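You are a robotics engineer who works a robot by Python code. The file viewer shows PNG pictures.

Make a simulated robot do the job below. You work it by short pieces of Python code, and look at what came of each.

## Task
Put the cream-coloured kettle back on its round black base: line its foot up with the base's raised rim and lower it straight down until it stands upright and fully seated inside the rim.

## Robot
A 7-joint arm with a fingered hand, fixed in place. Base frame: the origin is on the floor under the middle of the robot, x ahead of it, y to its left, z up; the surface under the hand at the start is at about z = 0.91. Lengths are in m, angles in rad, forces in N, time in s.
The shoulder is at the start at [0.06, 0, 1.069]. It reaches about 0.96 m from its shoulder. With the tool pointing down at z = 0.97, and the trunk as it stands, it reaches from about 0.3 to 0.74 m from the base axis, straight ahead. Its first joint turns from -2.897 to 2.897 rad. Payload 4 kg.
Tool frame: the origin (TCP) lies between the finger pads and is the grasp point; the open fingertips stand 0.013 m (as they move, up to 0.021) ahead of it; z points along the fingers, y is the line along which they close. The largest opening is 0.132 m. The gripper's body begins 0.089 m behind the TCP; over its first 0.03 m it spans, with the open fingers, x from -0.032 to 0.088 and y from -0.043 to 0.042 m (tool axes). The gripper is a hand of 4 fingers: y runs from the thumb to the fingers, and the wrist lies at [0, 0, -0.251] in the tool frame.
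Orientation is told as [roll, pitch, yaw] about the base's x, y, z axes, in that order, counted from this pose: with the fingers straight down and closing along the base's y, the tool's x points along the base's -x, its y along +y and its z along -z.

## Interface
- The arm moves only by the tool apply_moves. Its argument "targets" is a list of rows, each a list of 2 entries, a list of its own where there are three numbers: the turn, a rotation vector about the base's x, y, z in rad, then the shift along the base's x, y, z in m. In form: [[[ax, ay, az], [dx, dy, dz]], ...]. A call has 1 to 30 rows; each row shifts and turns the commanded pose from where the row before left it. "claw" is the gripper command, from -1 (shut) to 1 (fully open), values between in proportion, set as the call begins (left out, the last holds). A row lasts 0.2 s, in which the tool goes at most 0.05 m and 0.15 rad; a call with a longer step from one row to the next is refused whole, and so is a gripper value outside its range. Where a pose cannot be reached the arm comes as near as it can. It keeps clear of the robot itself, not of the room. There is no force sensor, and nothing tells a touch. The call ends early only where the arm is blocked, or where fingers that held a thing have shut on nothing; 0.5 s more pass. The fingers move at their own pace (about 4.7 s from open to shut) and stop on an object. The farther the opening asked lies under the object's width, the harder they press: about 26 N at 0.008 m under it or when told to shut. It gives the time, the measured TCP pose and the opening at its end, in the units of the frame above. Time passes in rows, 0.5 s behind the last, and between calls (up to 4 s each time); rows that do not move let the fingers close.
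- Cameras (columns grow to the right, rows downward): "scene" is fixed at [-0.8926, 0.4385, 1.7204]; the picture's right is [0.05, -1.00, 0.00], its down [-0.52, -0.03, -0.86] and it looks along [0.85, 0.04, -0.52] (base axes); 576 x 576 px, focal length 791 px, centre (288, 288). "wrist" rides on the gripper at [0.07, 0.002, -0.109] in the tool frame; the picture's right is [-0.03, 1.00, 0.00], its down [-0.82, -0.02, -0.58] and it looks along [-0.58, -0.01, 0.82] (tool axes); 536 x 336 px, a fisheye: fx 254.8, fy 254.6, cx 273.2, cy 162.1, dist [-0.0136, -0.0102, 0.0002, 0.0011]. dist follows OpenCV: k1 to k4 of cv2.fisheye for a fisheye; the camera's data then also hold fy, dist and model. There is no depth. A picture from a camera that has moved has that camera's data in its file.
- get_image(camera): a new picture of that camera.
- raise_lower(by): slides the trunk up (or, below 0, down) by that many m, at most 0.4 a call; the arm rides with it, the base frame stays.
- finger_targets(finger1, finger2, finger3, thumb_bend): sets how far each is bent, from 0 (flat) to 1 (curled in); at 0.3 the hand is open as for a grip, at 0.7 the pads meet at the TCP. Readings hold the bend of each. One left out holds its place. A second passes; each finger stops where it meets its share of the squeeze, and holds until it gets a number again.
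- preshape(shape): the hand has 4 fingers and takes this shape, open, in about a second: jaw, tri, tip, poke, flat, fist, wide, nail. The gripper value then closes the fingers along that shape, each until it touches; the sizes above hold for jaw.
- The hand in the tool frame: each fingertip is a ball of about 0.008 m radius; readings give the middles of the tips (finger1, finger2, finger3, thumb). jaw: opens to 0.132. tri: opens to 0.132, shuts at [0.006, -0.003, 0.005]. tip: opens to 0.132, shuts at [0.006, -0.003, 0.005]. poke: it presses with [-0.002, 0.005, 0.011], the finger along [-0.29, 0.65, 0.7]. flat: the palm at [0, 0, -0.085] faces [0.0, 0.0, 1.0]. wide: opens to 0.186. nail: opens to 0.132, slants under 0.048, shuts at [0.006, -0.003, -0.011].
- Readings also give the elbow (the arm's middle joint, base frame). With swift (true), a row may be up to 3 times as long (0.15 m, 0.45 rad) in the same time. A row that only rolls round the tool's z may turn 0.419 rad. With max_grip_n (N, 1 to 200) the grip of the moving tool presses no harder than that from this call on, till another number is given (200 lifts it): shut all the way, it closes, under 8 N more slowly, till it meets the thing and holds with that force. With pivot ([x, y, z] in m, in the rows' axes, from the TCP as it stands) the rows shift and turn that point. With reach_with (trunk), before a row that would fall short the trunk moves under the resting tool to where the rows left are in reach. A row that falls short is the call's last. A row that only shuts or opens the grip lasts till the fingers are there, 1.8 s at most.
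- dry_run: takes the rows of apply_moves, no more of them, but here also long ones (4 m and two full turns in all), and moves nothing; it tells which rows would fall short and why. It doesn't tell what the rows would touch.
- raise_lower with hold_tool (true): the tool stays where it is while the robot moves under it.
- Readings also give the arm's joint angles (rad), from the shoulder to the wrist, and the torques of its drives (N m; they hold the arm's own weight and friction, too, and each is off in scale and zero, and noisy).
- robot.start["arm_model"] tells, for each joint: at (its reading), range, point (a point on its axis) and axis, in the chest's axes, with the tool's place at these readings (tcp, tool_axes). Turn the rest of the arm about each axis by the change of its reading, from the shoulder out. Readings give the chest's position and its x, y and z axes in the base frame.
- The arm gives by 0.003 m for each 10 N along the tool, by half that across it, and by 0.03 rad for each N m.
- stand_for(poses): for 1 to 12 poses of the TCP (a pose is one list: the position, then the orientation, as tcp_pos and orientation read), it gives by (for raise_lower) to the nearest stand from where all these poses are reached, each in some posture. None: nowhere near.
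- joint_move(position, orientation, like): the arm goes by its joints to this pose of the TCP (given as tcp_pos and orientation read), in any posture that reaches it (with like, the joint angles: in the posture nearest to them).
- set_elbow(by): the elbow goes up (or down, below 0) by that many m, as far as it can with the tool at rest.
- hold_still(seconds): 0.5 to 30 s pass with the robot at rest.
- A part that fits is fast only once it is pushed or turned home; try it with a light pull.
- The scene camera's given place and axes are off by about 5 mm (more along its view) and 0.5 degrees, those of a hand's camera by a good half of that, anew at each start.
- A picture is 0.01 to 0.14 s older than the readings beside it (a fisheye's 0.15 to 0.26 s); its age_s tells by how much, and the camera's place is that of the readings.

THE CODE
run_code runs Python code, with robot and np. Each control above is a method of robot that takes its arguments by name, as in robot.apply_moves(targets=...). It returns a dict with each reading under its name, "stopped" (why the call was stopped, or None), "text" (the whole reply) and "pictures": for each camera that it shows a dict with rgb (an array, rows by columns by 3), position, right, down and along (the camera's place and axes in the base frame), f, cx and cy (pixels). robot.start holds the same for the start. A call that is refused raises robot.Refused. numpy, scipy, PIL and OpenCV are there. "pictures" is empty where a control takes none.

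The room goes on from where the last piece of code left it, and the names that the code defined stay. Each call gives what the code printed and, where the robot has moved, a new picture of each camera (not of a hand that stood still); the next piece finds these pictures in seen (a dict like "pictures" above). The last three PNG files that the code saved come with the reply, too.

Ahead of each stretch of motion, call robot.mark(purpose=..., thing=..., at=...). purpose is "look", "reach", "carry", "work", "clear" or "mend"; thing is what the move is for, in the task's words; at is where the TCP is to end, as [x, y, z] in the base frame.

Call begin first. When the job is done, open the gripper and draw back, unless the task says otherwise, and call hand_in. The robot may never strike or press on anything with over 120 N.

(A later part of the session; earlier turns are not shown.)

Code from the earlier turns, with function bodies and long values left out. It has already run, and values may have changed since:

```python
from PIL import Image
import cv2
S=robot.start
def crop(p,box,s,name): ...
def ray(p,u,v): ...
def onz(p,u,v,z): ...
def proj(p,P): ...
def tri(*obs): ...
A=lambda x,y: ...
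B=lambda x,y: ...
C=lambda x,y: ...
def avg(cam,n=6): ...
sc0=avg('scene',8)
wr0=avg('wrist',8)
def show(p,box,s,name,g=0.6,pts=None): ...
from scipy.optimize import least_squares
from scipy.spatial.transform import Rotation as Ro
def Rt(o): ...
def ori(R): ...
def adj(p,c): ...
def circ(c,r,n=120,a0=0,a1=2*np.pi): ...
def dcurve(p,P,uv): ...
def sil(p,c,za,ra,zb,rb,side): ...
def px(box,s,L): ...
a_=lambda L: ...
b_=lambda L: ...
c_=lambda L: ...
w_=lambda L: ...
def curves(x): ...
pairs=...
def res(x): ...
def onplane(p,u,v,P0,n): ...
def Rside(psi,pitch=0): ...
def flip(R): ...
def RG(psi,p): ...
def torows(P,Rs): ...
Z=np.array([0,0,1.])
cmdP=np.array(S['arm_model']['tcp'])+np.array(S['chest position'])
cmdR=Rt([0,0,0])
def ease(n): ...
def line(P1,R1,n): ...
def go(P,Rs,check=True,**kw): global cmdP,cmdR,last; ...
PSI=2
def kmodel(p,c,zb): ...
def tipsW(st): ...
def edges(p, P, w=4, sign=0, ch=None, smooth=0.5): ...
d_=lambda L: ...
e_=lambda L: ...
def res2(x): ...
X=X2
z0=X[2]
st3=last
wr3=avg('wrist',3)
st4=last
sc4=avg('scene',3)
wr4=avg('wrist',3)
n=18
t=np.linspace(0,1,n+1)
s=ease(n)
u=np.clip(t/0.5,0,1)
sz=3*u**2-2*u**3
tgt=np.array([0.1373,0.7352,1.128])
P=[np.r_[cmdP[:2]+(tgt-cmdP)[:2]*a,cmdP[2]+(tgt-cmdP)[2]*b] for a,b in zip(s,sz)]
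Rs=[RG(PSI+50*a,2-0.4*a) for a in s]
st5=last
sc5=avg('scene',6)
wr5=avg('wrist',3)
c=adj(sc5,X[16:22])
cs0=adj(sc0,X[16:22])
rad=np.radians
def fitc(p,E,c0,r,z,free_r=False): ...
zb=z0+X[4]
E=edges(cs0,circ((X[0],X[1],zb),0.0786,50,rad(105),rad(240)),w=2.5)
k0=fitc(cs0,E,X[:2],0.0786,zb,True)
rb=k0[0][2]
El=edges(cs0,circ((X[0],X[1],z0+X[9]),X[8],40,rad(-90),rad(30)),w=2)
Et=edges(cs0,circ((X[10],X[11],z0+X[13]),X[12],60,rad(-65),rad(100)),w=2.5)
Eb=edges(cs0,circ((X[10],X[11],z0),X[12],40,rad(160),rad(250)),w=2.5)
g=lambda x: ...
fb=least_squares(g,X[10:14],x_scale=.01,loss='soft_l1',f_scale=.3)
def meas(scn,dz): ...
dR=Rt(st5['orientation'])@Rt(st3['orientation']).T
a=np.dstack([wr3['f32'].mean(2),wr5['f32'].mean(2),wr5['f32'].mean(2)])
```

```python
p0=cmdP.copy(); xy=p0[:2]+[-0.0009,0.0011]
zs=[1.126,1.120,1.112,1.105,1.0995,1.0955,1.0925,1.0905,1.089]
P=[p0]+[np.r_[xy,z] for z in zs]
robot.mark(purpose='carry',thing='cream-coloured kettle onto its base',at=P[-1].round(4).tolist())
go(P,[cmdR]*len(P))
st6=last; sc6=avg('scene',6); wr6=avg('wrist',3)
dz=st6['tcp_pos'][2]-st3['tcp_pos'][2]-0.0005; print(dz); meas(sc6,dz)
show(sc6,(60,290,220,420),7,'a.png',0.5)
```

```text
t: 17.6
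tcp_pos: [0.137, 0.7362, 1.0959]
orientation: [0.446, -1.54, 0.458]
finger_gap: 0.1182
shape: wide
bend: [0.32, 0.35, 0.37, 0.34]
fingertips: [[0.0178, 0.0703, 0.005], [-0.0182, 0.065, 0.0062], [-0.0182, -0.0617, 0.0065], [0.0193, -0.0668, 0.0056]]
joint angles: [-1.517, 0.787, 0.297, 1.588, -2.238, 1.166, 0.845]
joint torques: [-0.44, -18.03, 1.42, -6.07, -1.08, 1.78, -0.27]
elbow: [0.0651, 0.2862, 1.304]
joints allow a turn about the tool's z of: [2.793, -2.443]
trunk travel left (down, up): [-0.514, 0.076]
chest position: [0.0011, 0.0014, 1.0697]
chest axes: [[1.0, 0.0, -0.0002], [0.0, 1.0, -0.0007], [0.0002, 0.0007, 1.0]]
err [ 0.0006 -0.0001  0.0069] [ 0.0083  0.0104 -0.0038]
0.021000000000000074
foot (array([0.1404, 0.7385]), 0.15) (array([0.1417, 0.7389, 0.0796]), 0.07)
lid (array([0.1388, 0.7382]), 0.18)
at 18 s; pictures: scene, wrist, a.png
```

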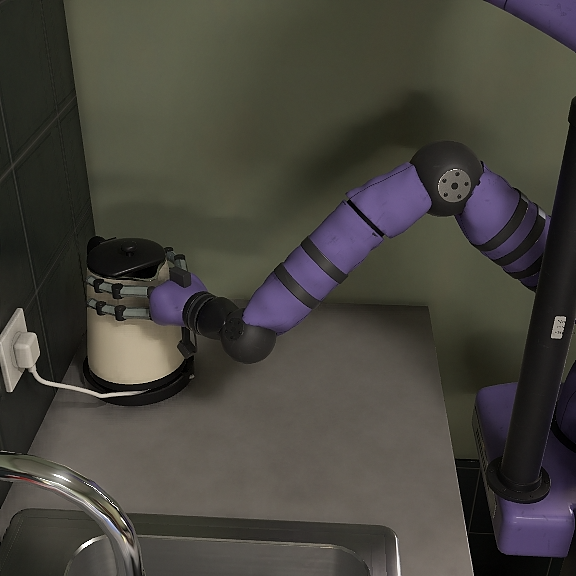

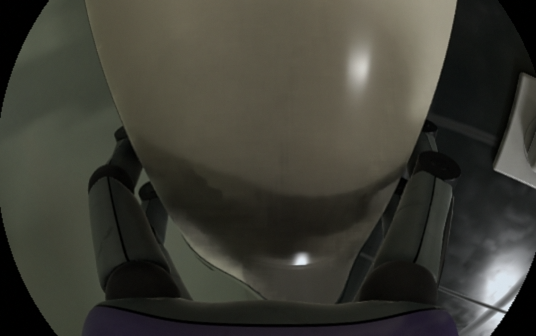

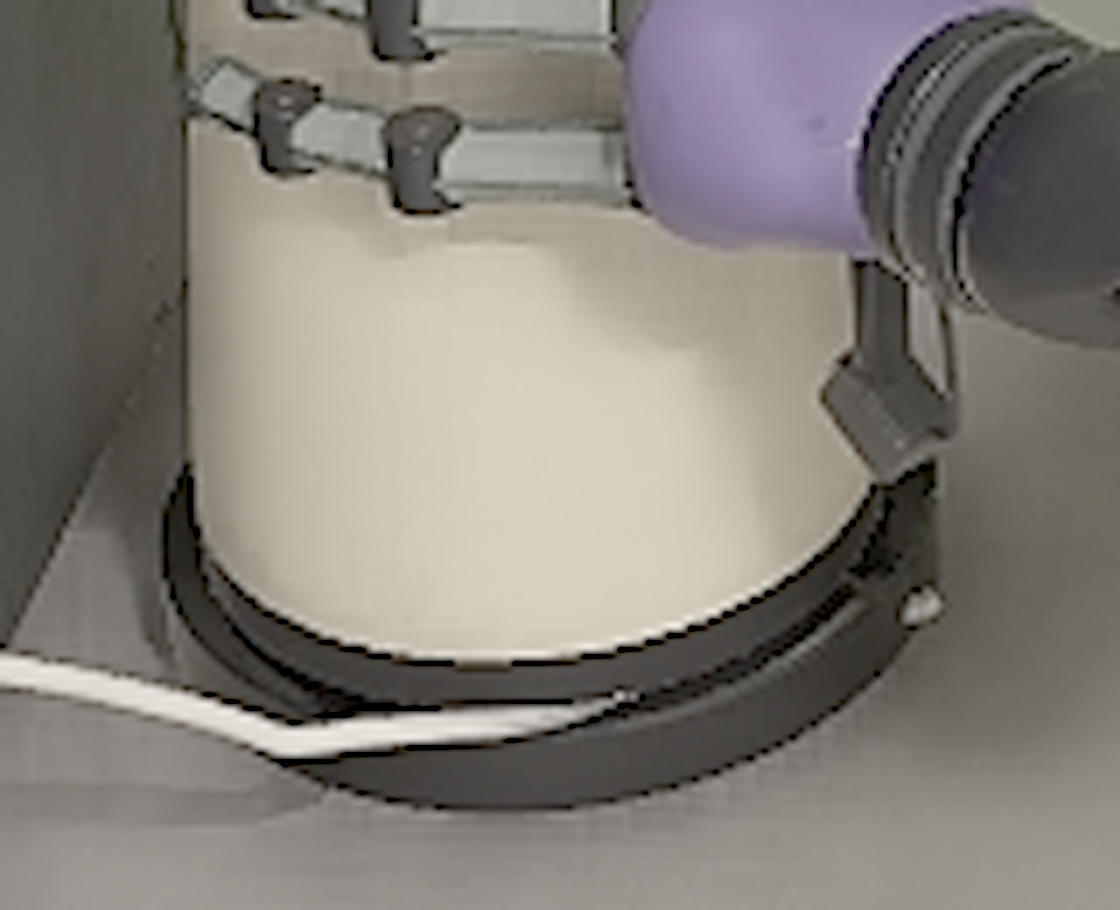

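```python
cw0=adj(wr0,X[22:28])
show(wr0,(365,65,536,175),8,'a.png',0.6)
ims=[]
for q in (sc0,sc5,sc6):
    show(q,(20,350,205,412),7,'t.png',0.5); ims.append(np.array(Image.open('t.png')))
import os; os.remove('t.png')
Image.fromarray(np.vstack(ims)).save('b.png')
def trace(p,us,v0,v1,th=110):
    g=p['f32'][...,2]; out=[]
    for u in us:
        col=g[v0:v1,u]; i=np.argmax(col)
        if col[i]>th:
            w=np.clip(col[max(i-3,0):i+4]-col[i]*.65,0,None); out.append((u,v0+max(i-3,0)+(w*np.arange(len(w))).sum()/w.sum()))
    return np.array(out)
ts=trace(sc0,range(42,184,2),362,398); tw=trace(wr0,list(range(386,396))+list(range(422,512,3)),72,135,135)
for u,v in tw:
    best=min(((tri((cs0,*q),(cw0,u,v))) for q in ts),key=lambda a:a[1][0]); Pq=best[0]; d=Pq[:2]-fb.x[:2]
    print(u,round(v,1),Pq,best[1][0],'r %.3f az %.0f h %.3f'%(np.hypot(*d),np.degrees(np.arctan2(d[1],d[0]))%360,Pq[2]-z0))
e0=tri((cs0,*pairs[1][0]),(cw0,*pairs[1][1]))[0]; e1=tri((cs0,*pairs[2][0]),(cw0,*pairs[2][1]))[0]; print(e0,e1)
nn=np.cross(e1-e0,Z); nn/=np.linalg.norm(nn)
for q in ts[ts[:,0]>100][::2]:
    Pq=onplane(cs0,*q,e0,nn); d=Pq[:2]-fb.x[:2]; print(q.round(1),Pq.round(4),'r %.3f az %.0f h %.3f'%(np.hypot(*d),np.degrees(np.arctan2(d[1],d[0]))%360,Pq[2]-z0),proj(cw0,Pq).round(1))
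```

```text
390.0 128.2 [0.1175 0.665  0.9337] 0.0007 r 0.075 az 253 h 0.020
391.0 128.2 [0.1173 0.6675 0.9349] 0.0002 r 0.073 az 252 h 0.021
392.0 128.2 [0.1159 0.6678 0.9366] 0.0006 r 0.073 az 251 h 0.023
393.0 128.2 [0.1162 0.6706 0.9367] 0.0 r 0.070 az 251 h 0.023
394.0 128.1 [0.116  0.6731 0.9376] 0.0008 r 0.068 az 250 h 0.024
422.0 112.7 [0.0733 0.7152 0.9552] 0.0002 r 0.070 az 198 h 0.041
425.0 110.6 [0.0663 0.7166 0.9602] 0.0003 r 0.076 az 196 h 0.046
428.0 108.7 [0.0637 0.7253 0.9574] 0.0004 r 0.077 az 189 h 0.043
431.0 106.9 [0.0593 0.7304 0.9584] 0.0004 r 0.081 az 185 h 0.044
434.0 105.0 [0.0547 0.7355 0.9596] 0.0004 r 0.085 az 181 h 0.046
437.0 103.1 [0.05   0.7406 0.9604] 0.0002 r 0.090 az 178 h 0.046
440.0 101.0 [0.045  0.7456 0.9614] 0.0001 r 0.095 az 175 h 0.047
443.0 98.8 [0.0395 0.7504 0.9625] 0.0 r 0.101 az 172 h 0.048
446.0 96.5 [0.034  0.7551 0.9638] 0.0002 r 0.107 az 170 h 0.050
449.0 94.3 [0.0298 0.7633 0.9617] 0.0001 r 0.113 az 167 h 0.048
452.0 92.7 [0.0254 0.7682 0.9633] 0.0001 r 0.118 az 165 h 0.049
455.0 91.9 [0.0222 0.7731 0.966 ] 0.0 r 0.123 az 163 h 0.052
458.0 91.0 [0.0189 0.7777 0.9691] 0.0003 r 0.127 az 161 h 0.055
461.0 90.1 [0.0155 0.7824 0.972 ] 0.0004 r 0.132 az 160 h 0.058
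464.0 89.0 [0.0108 0.784  0.9768] 0.0004 r 0.137 az 160 h 0.063
467.0 88.1 [0.0072 0.7884 0.98  ] 0.0001 r 0.142 az 159 h 0.066
470.0 87.1 [0.0037 0.7929 0.9832] 0.0001 r 0.147 az 158 h 0.069
473.0 86.1 [0.     0.7974 0.9861] 0.0001 r 0.152 az 157 h 0.072
476.0 85.1 [-0.0037  0.8016  0.9894] 0.0003 r 0.157 az 156 h 0.075
479.0 84.2 [-0.0074  0.8059  0.9928] 0.0004 r 0.162 az 155 h 0.079
482.0 83.1 [-0.0113  0.8101  0.9962] 0.0005 r 0.168 az 154 h 0.082
485.0 82.1 [-0.0158  0.8114  1.001 ] 0.0003 r 0.172 az 154 h 0.087
488.0 81.1 [-0.0197  0.8155  1.0044] 0.0002 r 0.178 az 154 h 0.090
491.0 80.4 [-0.0229  0.8198  1.0079] 0.0001 r 0.182 az 153 h 0.094
494.0 79.8 [-0.0261  0.8238  1.0117] 0.0001 r 0.187 az 152 h 0.098
497.0 79.0 [-0.0296  0.8277  1.0157] 0.0003 r 0.192 az 152 h 0.102
500.0 78.7 [-0.033   0.8291  1.0208] 0.0004 r 0.196 az 152 h 0.107
503.0 78.5 [-0.0369  0.8281  1.0261] 0.0025 r 0.199 az 153 h 0.112
506.0 78.9 [-0.0399  0.8276  1.0311] 0.0049 r 0.201 az 153 h 0.117
[0.1202 0.6466 0.9233] [0.0251 0.7663 0.9644]
[102.  389.7] [0.026  0.7652 0.9636] r 0.117 az 166 h 0.050 [[450.8  92.8]]
[106.  388.3] [0.03   0.7602 0.9632] r 0.112 az 168 h 0.049 [[448.2  94.5]]
[110.  386.5] [0.034  0.755  0.9636] r 0.107 az 170 h 0.050 [[445.8  96.4]]
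[114. 385.] [0.0381 0.7499 0.9636] r 0.102 az 173 h 0.050 [[443.3  98.2]]
[118.  383.4] [0.0422 0.7448 0.9637] r 0.098 az 175 h 0.050 [[440.7 100.1]]
[122.  381.9] [0.0463 0.7396 0.9635] r 0.093 az 178 h 0.050 [[438.  101.9]]
[126.  380.5] [0.0505 0.7344 0.9633] r 0.089 az 182 h 0.049 [[435.3 103.8]]
[130.  379.4] [0.0546 0.7292 0.9625] r 0.085 az 185 h 0.049 [[432.4 105.5]]
[134.  378.3] [0.0587 0.724  0.9618] r 0.082 az 189 h 0.048 [[429.4 107.2]]
[138.  376.9] [0.0629 0.7187 0.9613] r 0.079 az 193 h 0.047 [[426.5 109.1]]
[142. 376.] [0.0671 0.7135 0.9603] r 0.076 az 198 h 0.046 [[423.4 110.8]]
[146.  374.5] [0.0713 0.7081 0.9601] r 0.074 az 203 h 0.046 [[420.5 112.7]]
[150.  373.3] [0.0756 0.7028 0.9593] r 0.073 az 208 h 0.045 [[417.4 114.6]]
[154. 372.] [0.0799 0.6974 0.9589] r 0.072 az 214 h 0.045 [[414.3 116.5]]
[158. 371.] [0.0841 0.692  0.9579] r 0.071 az 219 h 0.044 [[411.1 118.3]]
[162.  369.9] [0.0884 0.6866 0.9569] r 0.072 az 225 h 0.043 [[407.9 120.1]]
[166. 369.] [0.0928 0.6811 0.9558] r 0.073 az 230 h 0.042 [[404.6 121.8]]
[170.  368.9] [0.0971 0.6757 0.953 ] r 0.075 az 235 h 0.039 [[400.9 123.2]]
[174.  369.1] [0.1013 0.6703 0.9496] r 0.077 az 240 h 0.036 [[397.2 124.3]]
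[178.  370.3] [0.1056 0.665  0.9442] r 0.080 az 245 h 0.030 [[393.1 124.9]]
[182.  372.5] [0.1098 0.6597 0.9369] r 0.083 az 249 h 0.023 [[388.7 125.1]]
at 18 s; pictures: a.png, b.png
```

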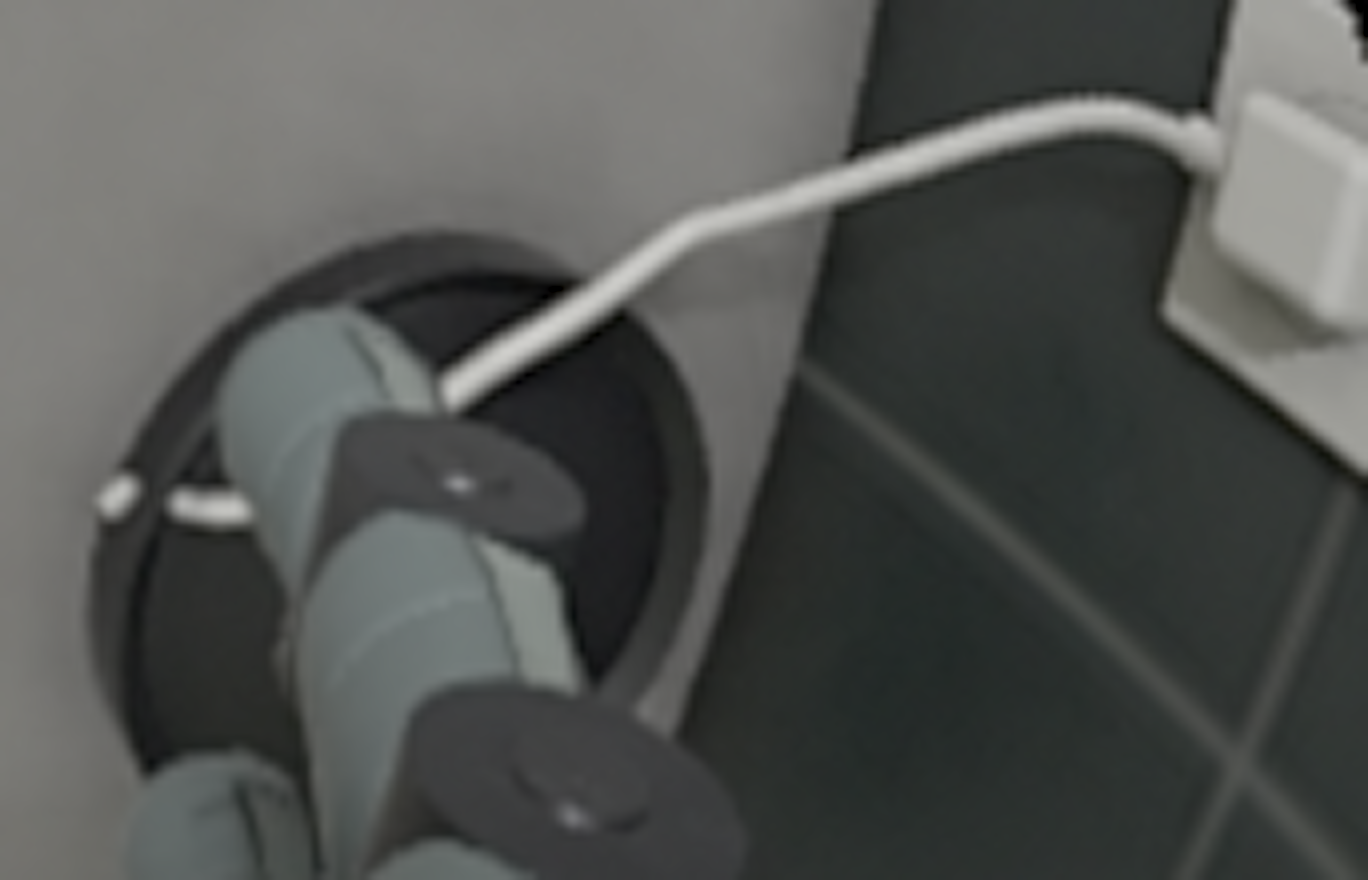

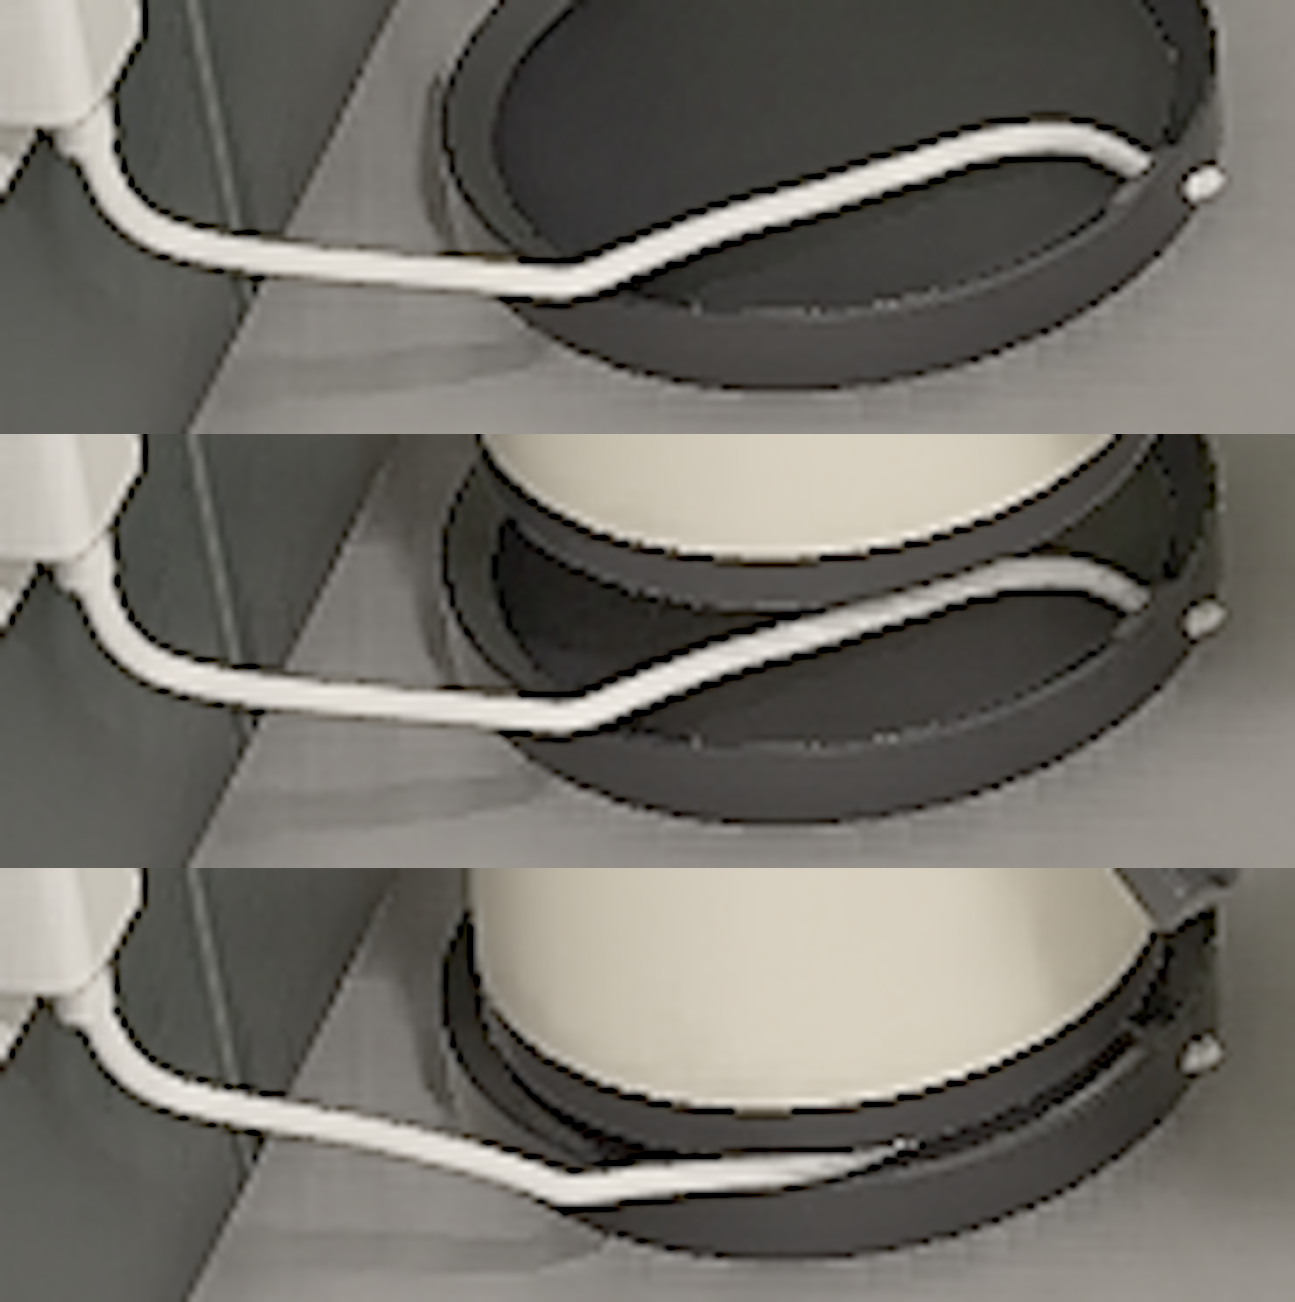

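```python
t6=trace(sc6,range(92,152,3),380,402)
for q in t6:
    Pq=onplane(cs0,*q,e0+[0.003,0,0],nn); d=Pq[:2]-fb.x[:2]; print(q.round(1),'r %.3f az %.0f h %.4f'%(np.hypot(*d),np.degrees(np.arctan2(d[1],d[0]))%360,Pq[2]-z0))
print('cord px',sc0['f32'][380:394,70,1].round())
AM=S['arm_model']
def FK(q):
    R=np.eye(3);t=np.zeros(3);ax=[];pt=[]
    for i in range(7):
        a=R@AM['axis'][i];p=R@AM['point'][i]+t;ax.append(a);pt.append(p)
        Q=Ro.from_rotvec(a*(q[i]-AM['at'][i])).as_matrix();R=Q@R;t=Q@(t-p)+p
    return np.array(ax),np.array(pt),R@AM['tcp']+t
def JT(st,off):
    ax,pt,tcp=FK(st['joint angles']); return np.c_[np.cross(ax,tcp+off-pt),ax]
dt=np.array(st6['joint torques'])-st5['joint torques']; J=JT(st6,-0.16*Z); w=1/np.array([1,1.5,1,1,.4,.4,.1])
W=np.linalg.lstsq(J*w[:,None],-dt*w,rcond=None)[0]; print(W.round(2),'cop',-W[4]/W[2],W[3]/W[2],(J@W+dt).round(2),np.sqrt(np.diag(np.linalg.inv((J*w[:,None]).T@(J*w[:,None])))).round(2))
sc6=avg('scene',20)
def showd(p,box,s,name,hi=70):
    a=p['f32'][box[1]:box[3],box[0]:box[2]]; a=cv2.resize(a,None,fx=s,fy=s,interpolation=cv2.INTER_CUBIC); a=(255*np.clip(a/hi,0,1)**.7).astype(np.uint8)
    if name: Image.fromarray(a).save(name)
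    return a
Image.fromarray(np.vstack([showd(q,(75,345,200,410),10,None) for q in (sc0,sc6)])).save('a.png')
```

```text
[ 92.  392.3] r 0.128 az 161 h 0.0499
[ 95.  393.3] r 0.124 az 162 h 0.0460
[ 98.  394.5] r 0.121 az 163 h 0.0416
[101.  395.4] r 0.117 az 165 h 0.0380
[104.  395.1] r 0.114 az 166 h 0.0363
[107. 395.] r 0.110 az 167 h 0.0344
[110.  394.3] r 0.106 az 169 h 0.0334
[113. 394.] r 0.103 az 171 h 0.0319
[116. 394.] r 0.099 az 173 h 0.0296
[119.  393.7] r 0.096 az 175 h 0.0280
[122.  393.3] r 0.093 az 177 h 0.0265
[125.  393.3] r 0.089 az 179 h 0.0244
[128.  393.2] r 0.086 az 182 h 0.0223
[131.  393.1] r 0.084 az 184 h 0.0203
[134. 382.] r 0.080 az 188 h 0.0388
[137.  382.1] r 0.077 az 192 h 0.0364
[140.  381.2] r 0.075 az 195 h 0.0360
[143.  381.4] r 0.074 az 199 h 0.0334
[146. 381.] r 0.072 az 202 h 0.0319
[149.  380.6] r 0.071 az 206 h 0.0304
cord px [ 58.  60.  63.  66.  60.  69. 187. 193. 193. 177.  47.  65.  70.  67.]
[-1.05  3.89 10.75  0.05 -0.46 -0.53] cop 0.04284744280267075 0.004857580728828987 [ 0.  0.  0. -0. -0.  0. -0.] [1.97 5.49 2.66 0.97 0.68 1.2 ]
at 18 s; pictures: a.png
```

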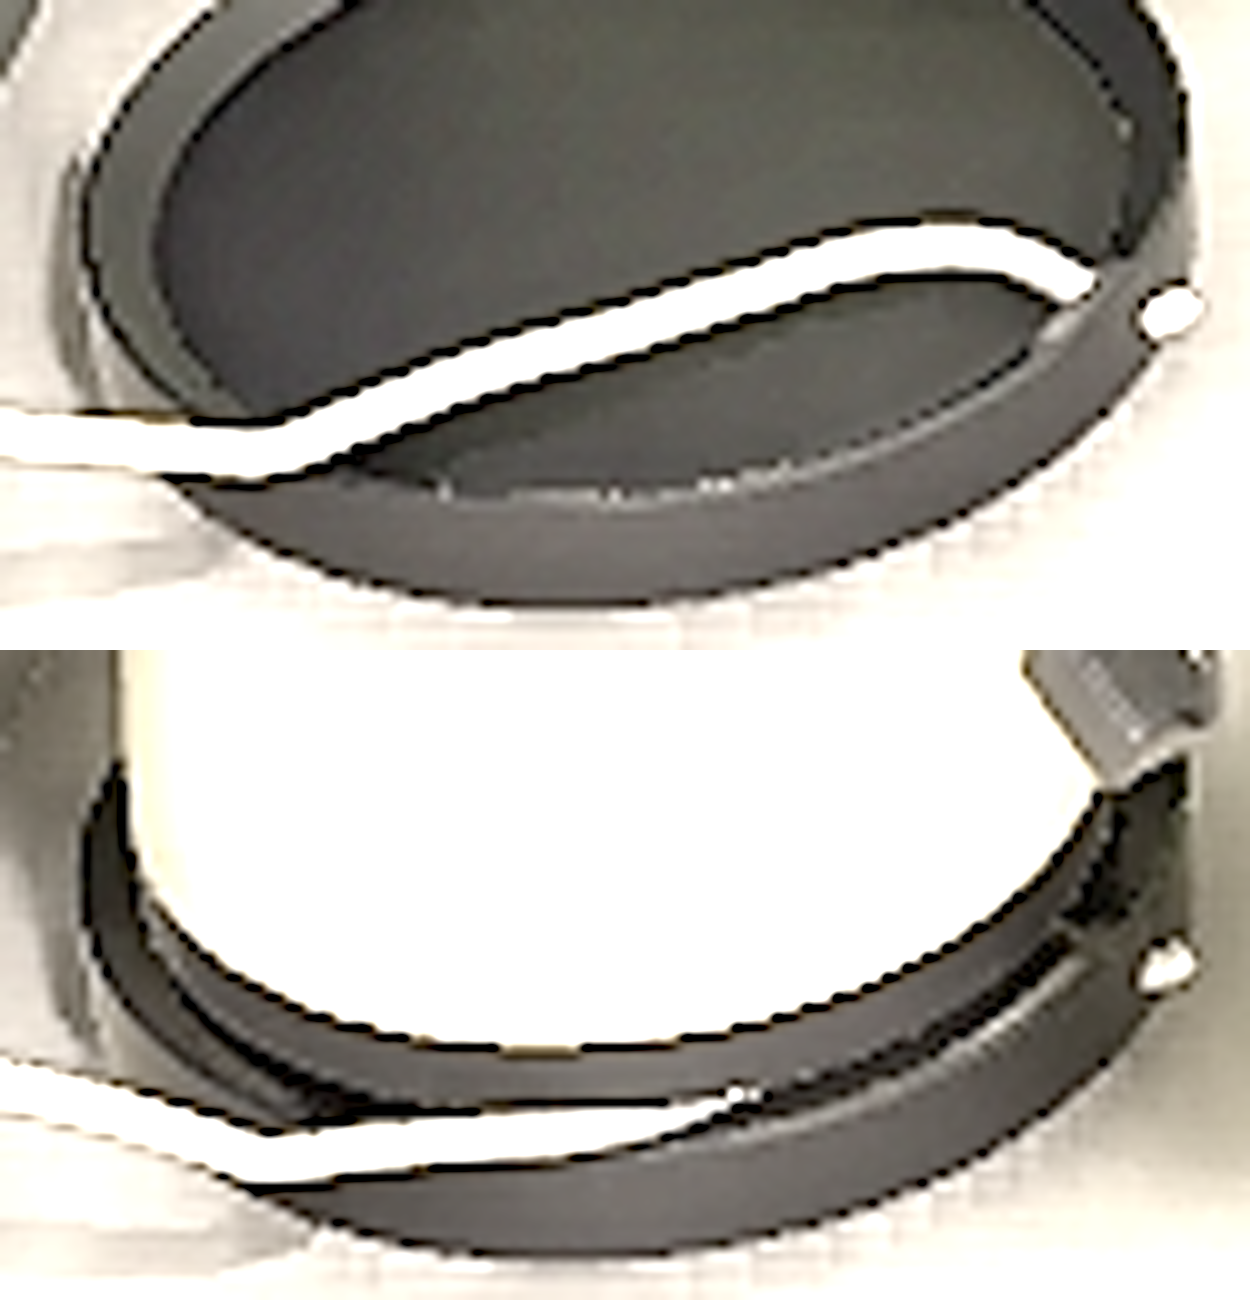

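```python
BC=fb.x[:2].copy(); Rn=cmdR.copy(); off=np.r_[cmdP[:2]-BC,1.0745-z0]
def kpose(dx,dy,hh,yaw=0,tilt=0,az=228):
    d=np.r_[np.cos(rad(az)),np.sin(rad(az)),0]; Q=(Ro.from_rotvec(rad(tilt)*np.cross(Z,d))*Ro.from_rotvec(rad(yaw)*Z)).as_matrix()
    return np.r_[BC[0]+dx,BC[1]+dy,z0+hh]+Q@off,Q@Rn
def kgo(L,**kw):
    ps=[kpose(*a) for a in L]; return go([cmdP]+[p for p,_ in ps],[cmdR]+[r for _,r in ps],**kw)
L=[(0,0,.021),(0,0,.031),(0,0,.042),(.003,.001,.050,-1,.3),(.010,.005,.053,-3,1),(.018,.011,.051,-5,2),(.023,.014,.044,-6,3),(.024,.015,.035,-6,3.5),(.024,.015,.028,-6,3.5),(.024,.015,.025,-6,3.5)]
robot.mark(purpose='mend',thing='kettle: free the cord caught under its foot',at=kpose(*L[-1])[0].round(4).tolist())
kgo(L)
st7=last; sc7=avg('scene',8)
Image.fromarray(np.vstack([showd(q,(60,335,200,410),8,None,130) for q in (sc0,sc7)])).save('a.png')
```

```text
t: 20.1
tcp_pos: [0.1517, 0.7441, 1.0996]
orientation: [3.138, -1.539, -2.334]
finger_gap: 0.118
shape: wide
bend: [0.33, 0.35, 0.37, 0.34]
fingertips: [[0.0178, 0.0703, 0.005], [-0.0182, 0.065, 0.0062], [-0.0182, -0.0617, 0.0065], [0.0183, -0.067, 0.0067]]
joint angles: [-1.548, 0.853, 0.265, 1.48, -2.19, 1.248, 0.794]
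joint torques: [0.11, -27.29, 0.07, -11.99, -3.6, 4.09, -0.1]
elbow: [0.0565, 0.3007, 1.2832]
joints allow a turn about the tool's z of: [2.793, -2.967]
trunk travel left (down, up): [-0.514, 0.076]
chest position: [0.0014, 0.0012, 1.0696]
chest axes: [[1.0, 0.0, -0.0003], [0.0, 1.0, -0.0013], [0.0003, 0.0013, 1.0]]
err [-0.0021 -0.0003  0.0006] [-0.0024 -0.0005  0.0011]
at 20 s; pictures: scene, wrist, a.png
```

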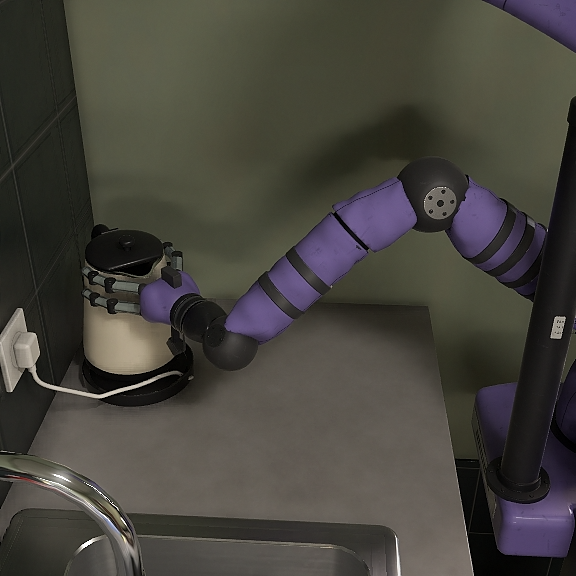

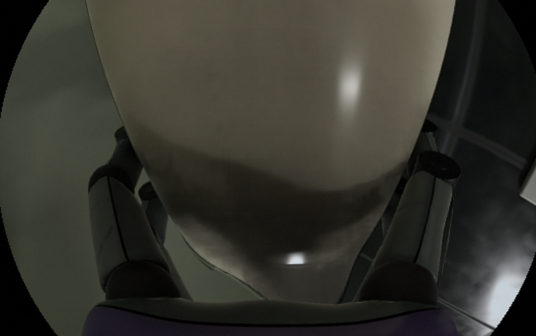

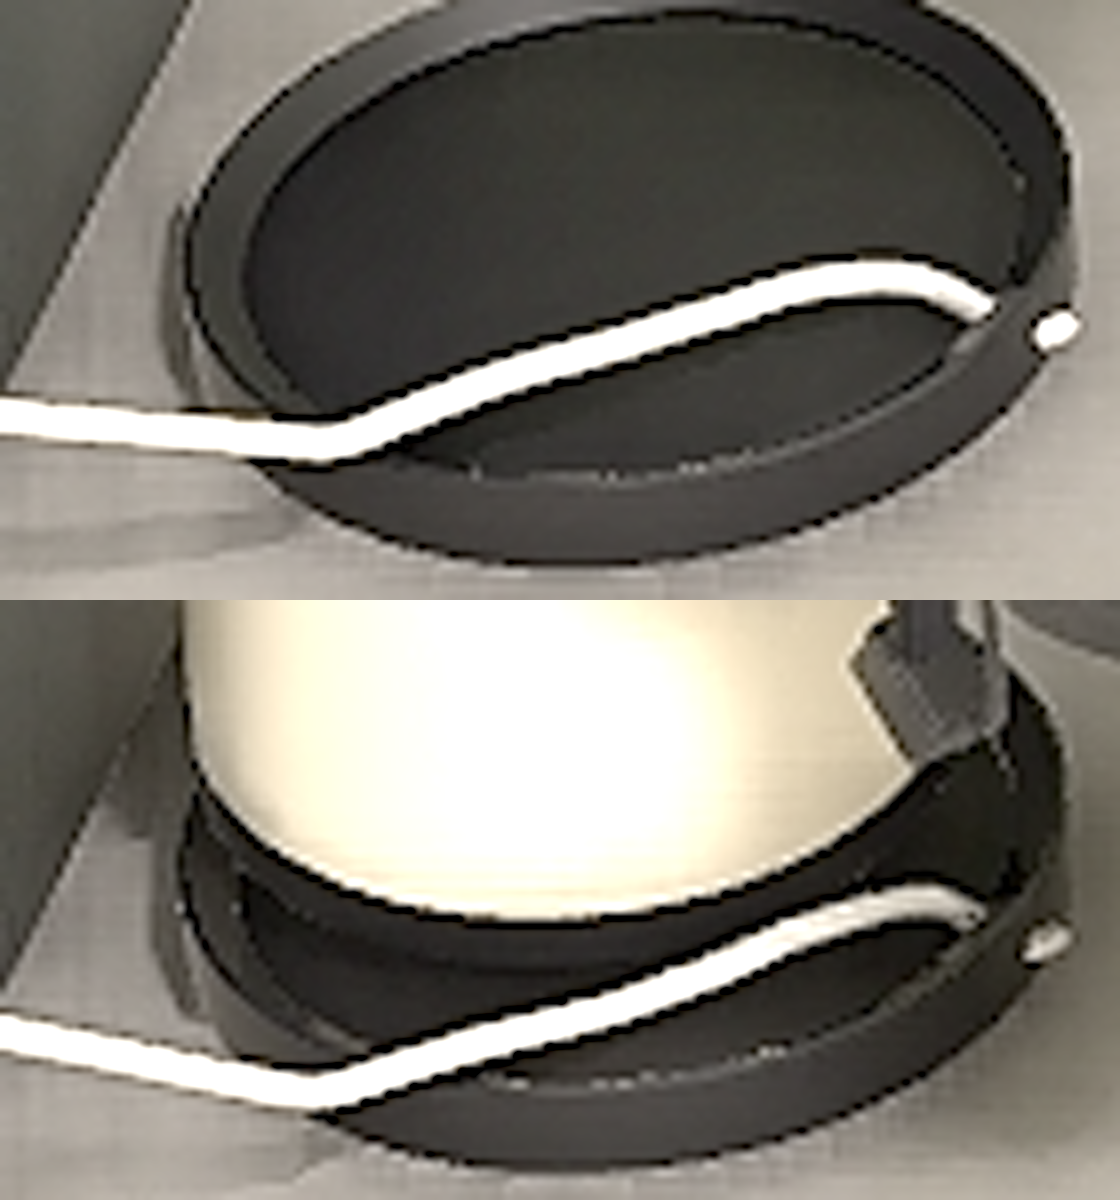

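```python
def base_fit(scn,arcs_t=((262,285),(95,115)),arcs_b=((180,238),)):
    c=adj(scn,X[16:22]); Rb,Hb=fb.x[2:]
    Et=np.vstack([edges(c,circ((BC[0],BC[1],z0+Hb),Rb,10,rad(a),rad(b)),w=3) for a,b in arcs_t]); Eb=np.vstack([edges(c,circ((BC[0],BC[1],z0),Rb,30,rad(a),rad(b)),w=3.5) for a,b in arcs_b])
    g=lambda x:np.r_[dcurve(c,circ((x[0],x[1],z0+Hb),Rb,240),Et[:,:2]),dcurve(c,circ((x[0],x[1],z0),Rb,240),Eb[:,:2])]
    f=least_squares(g,BC,x_scale=.01,loss='soft_l1',f_scale=.2); return f.x.round(4),round(float(np.std(f.fun)),2)
for q in (sc0,sc5,sc6,sc7): print(base_fit(q,((290,305),(98,115))))
# kettle pose from the hand's pose, tied to the measurement above the base
R5=Rt(st5['orientation']); F5=np.array([0.1405,0.7358,z0+0.0538]); foot_t=R5.T@(F5-st5['tcp_pos']); ax_t=Rt(st3['orientation']).T@Z
def kfoot(st):
    R=Rt(st['orientation']); return np.array(st['tcp_pos'])+R@foot_t,R@ax_t
def tcirc(F,a,hh,r,n=120,a0=0,a1=360):
    Q=Ro.align_vectors([a],[Z])[0].as_matrix(); return F+circ((0,0,hh),r,n,rad(a0),rad(a1))@Q.T
def foot_meas(scn,st,a0=125,a1=245):
    c=adj(scn,X[16:22]);F,a=kfoot(st); E=edges(c,tcirc(F,a,X[4],rb,50,a0,a1),w=3)
    f=least_squares(lambda x:dcurve(c,tcirc(F+np.r_[x,0],a,X[4],rb,240),E[:,:2]),[0,0],x_scale=.01,loss='soft_l1',f_scale=.2)
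    print('by hand',(F-np.r_[BC,z0]).round(4),'axis',a.round(4),'seen',(F[:2]+f.x-BC).round(4),np.std(f.fun).round(2))
foot_meas(sc5,st5);foot_meas(sc6,st6);foot_meas(sc7,st7)
for u in range(104,184,6):
    v0=int(np.interp(u,[100,150,165,184],[385,376,369,366])); q=trace(sc7,[u],v0,402,80)
    if len(q):
        Pq=onplane(cs0,*q[0],e0+[0.008,0,0],nn); d=Pq[:2]-BC; print(q[0].round(1),'r %.3f az %.0f h %.4f'%(np.hypot(*d),np.degrees(np.arctan2(d[1],d[0]))%360,Pq[2]-z0))
```

```text
(array([0.1396, 0.7372]), 0.53)
(array([0.1396, 0.7372]), 0.1)
(array([0.1393, 0.7372]), 0.81)
(array([0.1381, 0.7379]), 0.14)
by hand [ 0.0009 -0.0012  0.0538] axis [-5.2e-03  4.0e-04  1.0e+00] seen [ 0.0014 -0.0011] 0.09
by hand [-0.0008  0.0026  0.021 ] axis [ 0.0031 -0.0125  0.9999] seen [0.0006 0.0027] 0.12
by hand [0.0224 0.0158 0.0252] axis [-0.0489 -0.0465  0.9977] seen [0.025  0.0157] 0.1
[104. 395.] r 0.110 az 165 h 0.0332
[110.  392.9] r 0.102 az 168 h 0.0328
[116. 391.] r 0.095 az 172 h 0.0319
[122.  389.1] r 0.088 az 176 h 0.0311
[128.  388.1] r 0.082 az 181 h 0.0287
[134.  385.9] r 0.076 az 188 h 0.0283
[140. 384.] r 0.071 az 195 h 0.0273
[146. 382.] r 0.068 az 203 h 0.0268
[152.  379.9] r 0.066 az 211 h 0.0262
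[158.  376.2] r 0.065 az 221 h 0.0287
[164.  374.5] r 0.067 az 230 h 0.0276
[170.  372.8] r 0.069 az 239 h 0.0262
[176.  371.6] r 0.074 az 246 h 0.0240
at 20 s; pictures: none, as the robot has not moved
```

```python
L=[(.024+(-.004-.024)*a,.015+(-.0008-.015)*a,.025-.0017*min(1,a*5),-6,3.5) for a in ease(7)[1:]]
robot.mark(purpose='mend',thing='kettle: nudge the cord aside and line the foot up with the rim',at=kpose(*L[-1])[0].round(4).tolist())
kgo(L)
st8=last; sc8=avg('scene',8)
print(base_fit(sc8,((290,305),(98,115)))); foot_meas(sc8,st8,125,200)
Image.fromarray(np.vstack([showd(q,(60,335,200,410),8,None,130) for q in (sc7,sc8)])).save('a.png')
```

```text
t: 22.0
tcp_pos: [0.1256, 0.7275, 1.0975]
orientation: [-3.141, -1.537, -2.338]
finger_gap: 0.118
shape: wide
bend: [0.32, 0.35, 0.37, 0.34]
fingertips: [[0.0178, 0.0703, 0.005], [-0.0182, 0.065, 0.0062], [-0.0182, -0.0617, 0.0065], [0.0187, -0.067, 0.0059]]
joint angles: [-1.587, 0.834, 0.278, 1.536, -2.164, 1.309, 0.808]
joint torques: [-0.54, -26.55, 0.29, -11.4, -3.38, 4.19, -0.07]
elbow: [0.0452, 0.2982, 1.2929]
joints allow a turn about the tool's z of: [2.793, -2.443]
trunk travel left (down, up): [-0.514, 0.076]
chest position: [0.0014, 0.0011, 1.0696]
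chest axes: [[1.0, 0.0, -0.0003], [0.0, 1.0, -0.0013], [0.0003, 0.0013, 1.0]]
err [-0.0002 -0.0011  0.0002] [-0.001  -0.002   0.0013]
(array([0.1393, 0.7402]), 1.79)
by hand [-0.0035 -0.0006  0.0232] axis [-0.0504 -0.0478  0.9976] seen [-0.0022 -0.0005] 0.08
at 22 s; pictures: scene, wrist, a.png
```

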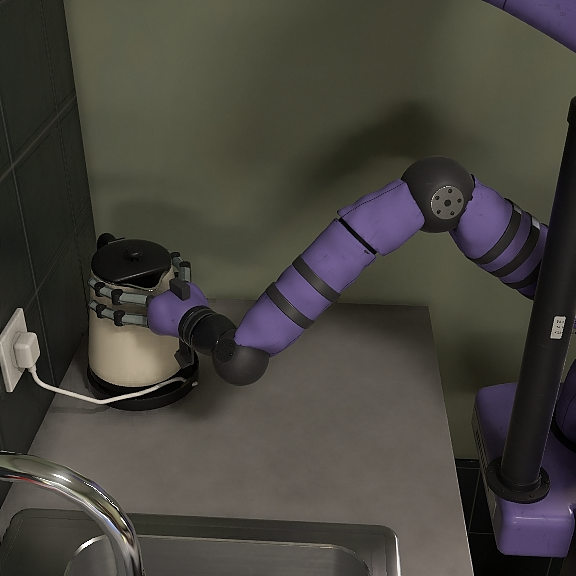

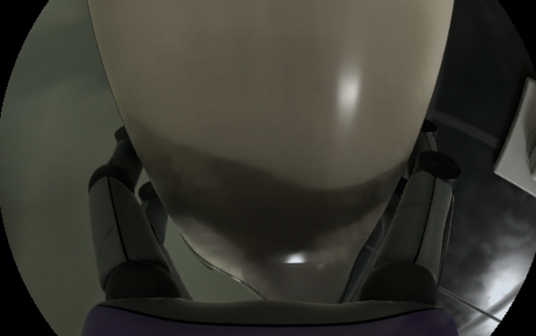

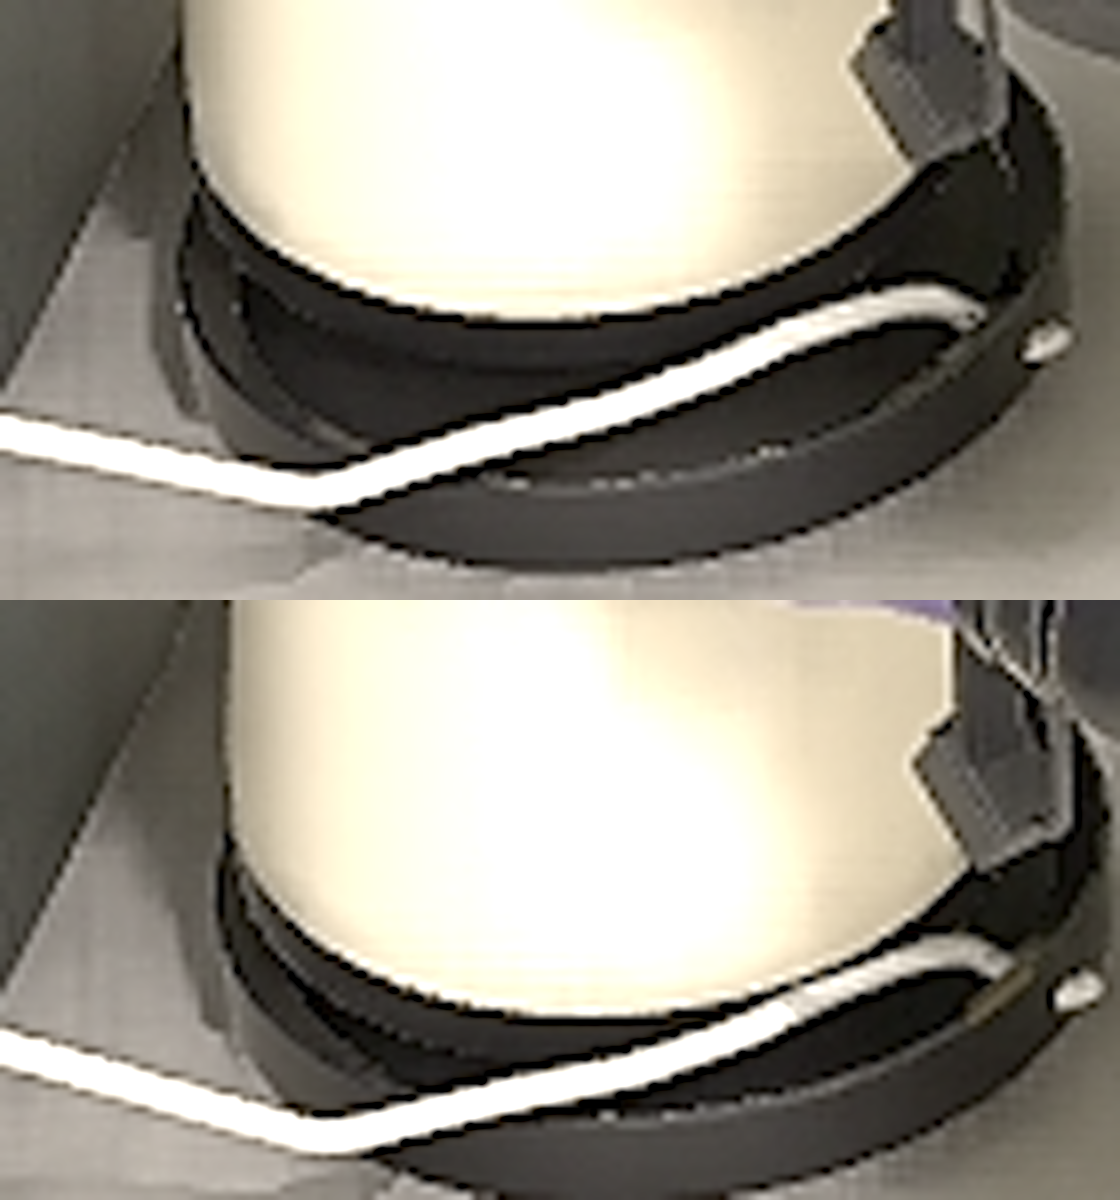

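```python
def base_fit(scn,c0,arcs_t=((292,318),(108,125)),arcs_b=((182,238),)):
    c=adj(scn,X[16:22]); Rb,Hb=fb.x[2:]; c0=np.array(c0,float)
    for w in (3,1.5):
        Et=np.vstack([edges(c,circ((c0[0],c0[1],z0+Hb),Rb,10,rad(a),rad(b)),w=w,sign=1) for a,b in arcs_t]); Eb=np.vstack([edges(c,circ((c0[0],c0[1],z0),Rb,30,rad(a),rad(b)),w=w,sign=1) for a,b in arcs_b])
        g=lambda x:np.r_[dcurve(c,circ((x[0],x[1],z0+Hb),Rb,240),Et[:,:2]),dcurve(c,circ((x[0],x[1],z0),Rb,240),Eb[:,:2])]
        f=least_squares(g,c0,x_scale=.01,loss='soft_l1',f_scale=.2); c0=f.x
    return f.x.round(4),round(float(np.std(f.fun)),2)
def stub(scn,b,uv):
    g=scn['f32'][uv[1]-3:uv[1]+4,uv[0]-3:uv[0]+4].mean(2); w=np.clip(g-.6*g.max(),0,None); yy,xx=np.mgrid[-3:4,-3:4]
    Pq=onz(cs0,uv[0]+(w*xx).sum()/w.sum(),uv[1]+(w*yy).sum()/w.sum(),z0+.009); d=Pq[:2]-b; return round(np.hypot(*d),4),round(np.degrees(np.arctan2(d[1],d[0]))%360,1)
for q,c0,uv in ((sc0,BC,(192,376)),(sc6,BC,(191,376)),(sc7,BC,(190,378)),(sc8,BC+[-.011,-.009],(194,383))):
    b=base_fit(q,c0); print(b,(b[0]-BC).round(4),stub(q,b[0],uv))
B8=b[0]
F,a=kfoot(st8); F=F+[0.0013,0,0]; c=adj(sc8,X[16:22])
show(c,(75,345,210,420),9,'a.png',0.5,pts=[(tcirc(F,a,0,X[3]),(0,255,0)),(circ((*B8,z0+.0216),.0896),(255,0,0))])
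showd(sc8,(135,350,210,415),14,'b.png',90)
```

```text
(array([0.1395, 0.7372]), 0.12) [-0.0001  0.0002] (np.float64(0.0924), np.float64(257.9))
(array([0.1392, 0.7373]), 0.53) [-0.0004  0.0003] (np.float64(0.0934), np.float64(257.1))
(array([0.138, 0.738]), 0.14) [-0.0016  0.001 ] (np.float64(0.0929), np.float64(255.2))
(array([0.1282, 0.7278]), 0.32) [-0.0114 -0.0092] (np.float64(0.0929), np.float64(252.1))
at 22 s; pictures: a.png, b.png
```

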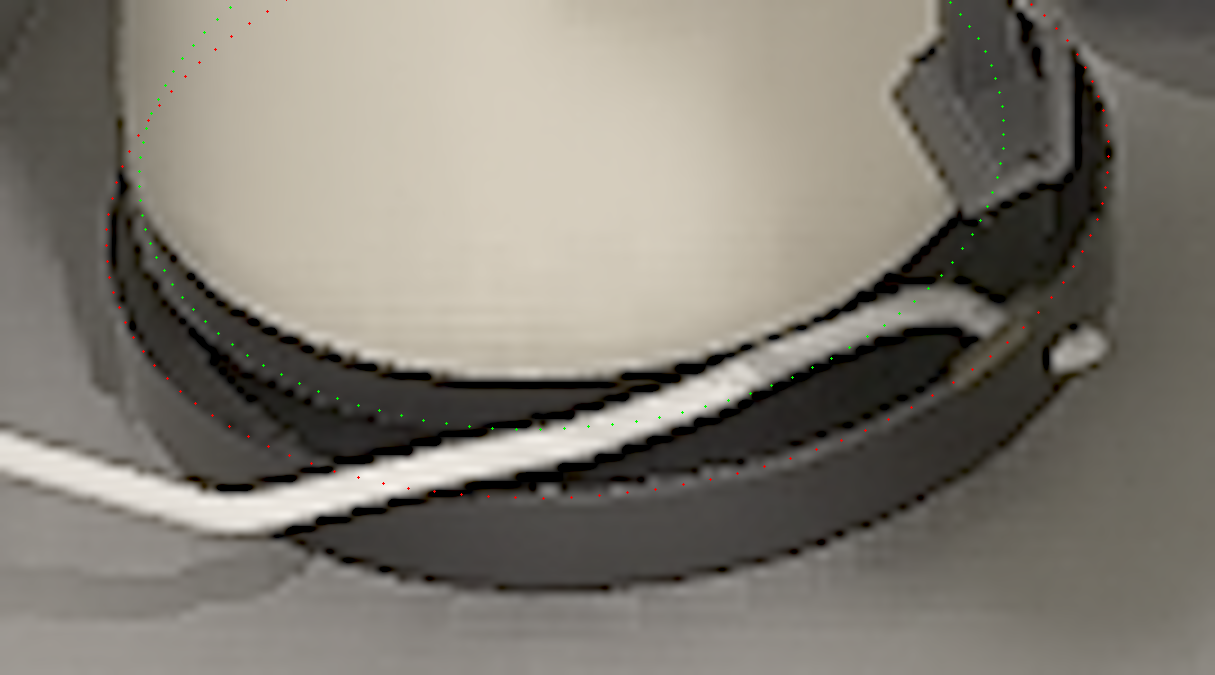

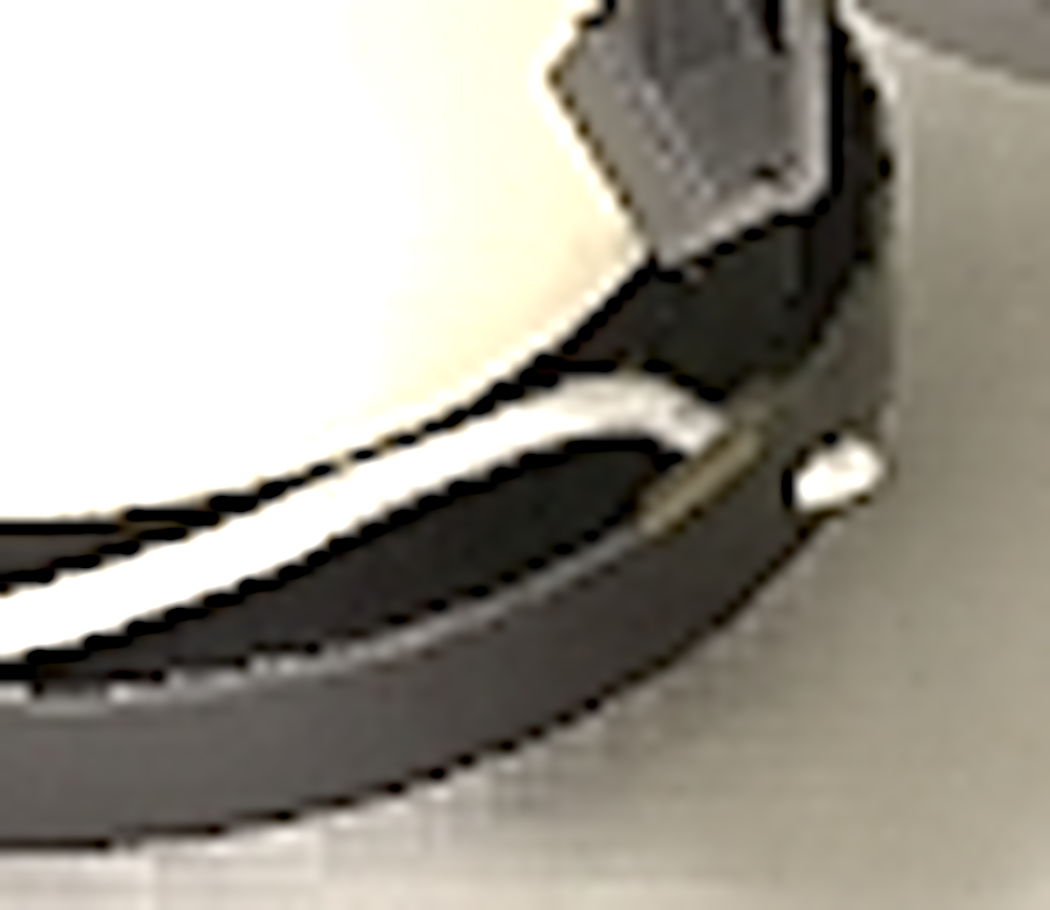

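```python
x_,y_=-.004,-.0008; ex,ey=-.0092,-.0087
L=[(x_+ex*a,y_+ey*a,hh,-6,tl) for a,hh,tl in [(0,.0226,2.8),(0,.0212,1.6),(.03,.0192,.4),(.1,.017,-.5),(.25,.0155,-.7),(.42,.0143,-.7),(.55,.0135,-.7),(.6,.0132,-.7)]]
robot.mark(purpose='mend',thing='kettle: seat the foot inside the rim, past the cord',at=kpose(x_+ex,y_+ey,.014,-6,0)[0].round(4).tolist())
kgo(L)
st9=last; sc9=avg('scene',8)
def foot_meas(scn,st,b,a0=125,a1=200):
    c=adj(scn,X[16:22]);F,a=kfoot(st); E=edges(c,tcirc(F,a,X[4],rb,50,a0,a1),w=3.5,sign=-1)
    f=least_squares(lambda x:dcurve(c,tcirc(F+np.r_[x,0],a,X[4],rb,240),E[:,:2]),[0,0],x_scale=.01,loss='soft_l1',f_scale=.2)
    print('rel. base: by hand',(F-np.r_[b,z0]).round(4),'axis',a.round(4),'seen',(F[:2]+f.x-b).round(4),np.std(f.fun).round(2))
b=base_fit(sc9,B8+[-.002,-.002]); print(b,(b[0]-BC).round(4)); B9=b[0]; foot_meas(sc9,st9,B9)
Image.fromarray(np.vstack([showd(q,(70,345,210,420),8,None,130) for q in (sc8,sc9)])).save('a.png')
```

```text
t: 24.1
tcp_pos: [0.1292, 0.7322, 1.0915]
orientation: [0.05, -1.543, 0.75]
finger_gap: 0.118
shape: wide
bend: [0.32, 0.35, 0.37, 0.34]
fingertips: [[0.0178, 0.0703, 0.005], [-0.0182, 0.065, 0.0062], [-0.0182, -0.0617, 0.0065], [0.0175, -0.0667, 0.0055]]
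joint angles: [-1.571, 0.831, 0.297, 1.51, -2.115, 1.257, 0.763]
joint torques: [-2.06, -21.04, 2.37, -7.42, -1.5, 1.94, -0.12]
elbow: [0.048, 0.2968, 1.2962]
joints allow a turn about the tool's z of: [2.793, -2.967]
trunk travel left (down, up): [-0.514, 0.076]
chest position: [0.0015, 0.0007, 1.0696]
chest axes: [[1.0, 0.0, -0.0003], [0.0, 1.0, -0.0008], [0.0003, 0.0008, 1.0]]
err [0.0011 0.0001 0.0038] [ 0.0102 -0.0073 -0.0029]
(array([0.1275, 0.7271]), 0.17) [-0.0121 -0.0099]
rel. base: by hand [0.0052 0.007  0.0166] axis [-0.0067 -0.0045  1.    ] seen [0.0083 0.0083] 0.11
at 24 s; pictures: scene, wrist, a.png
```

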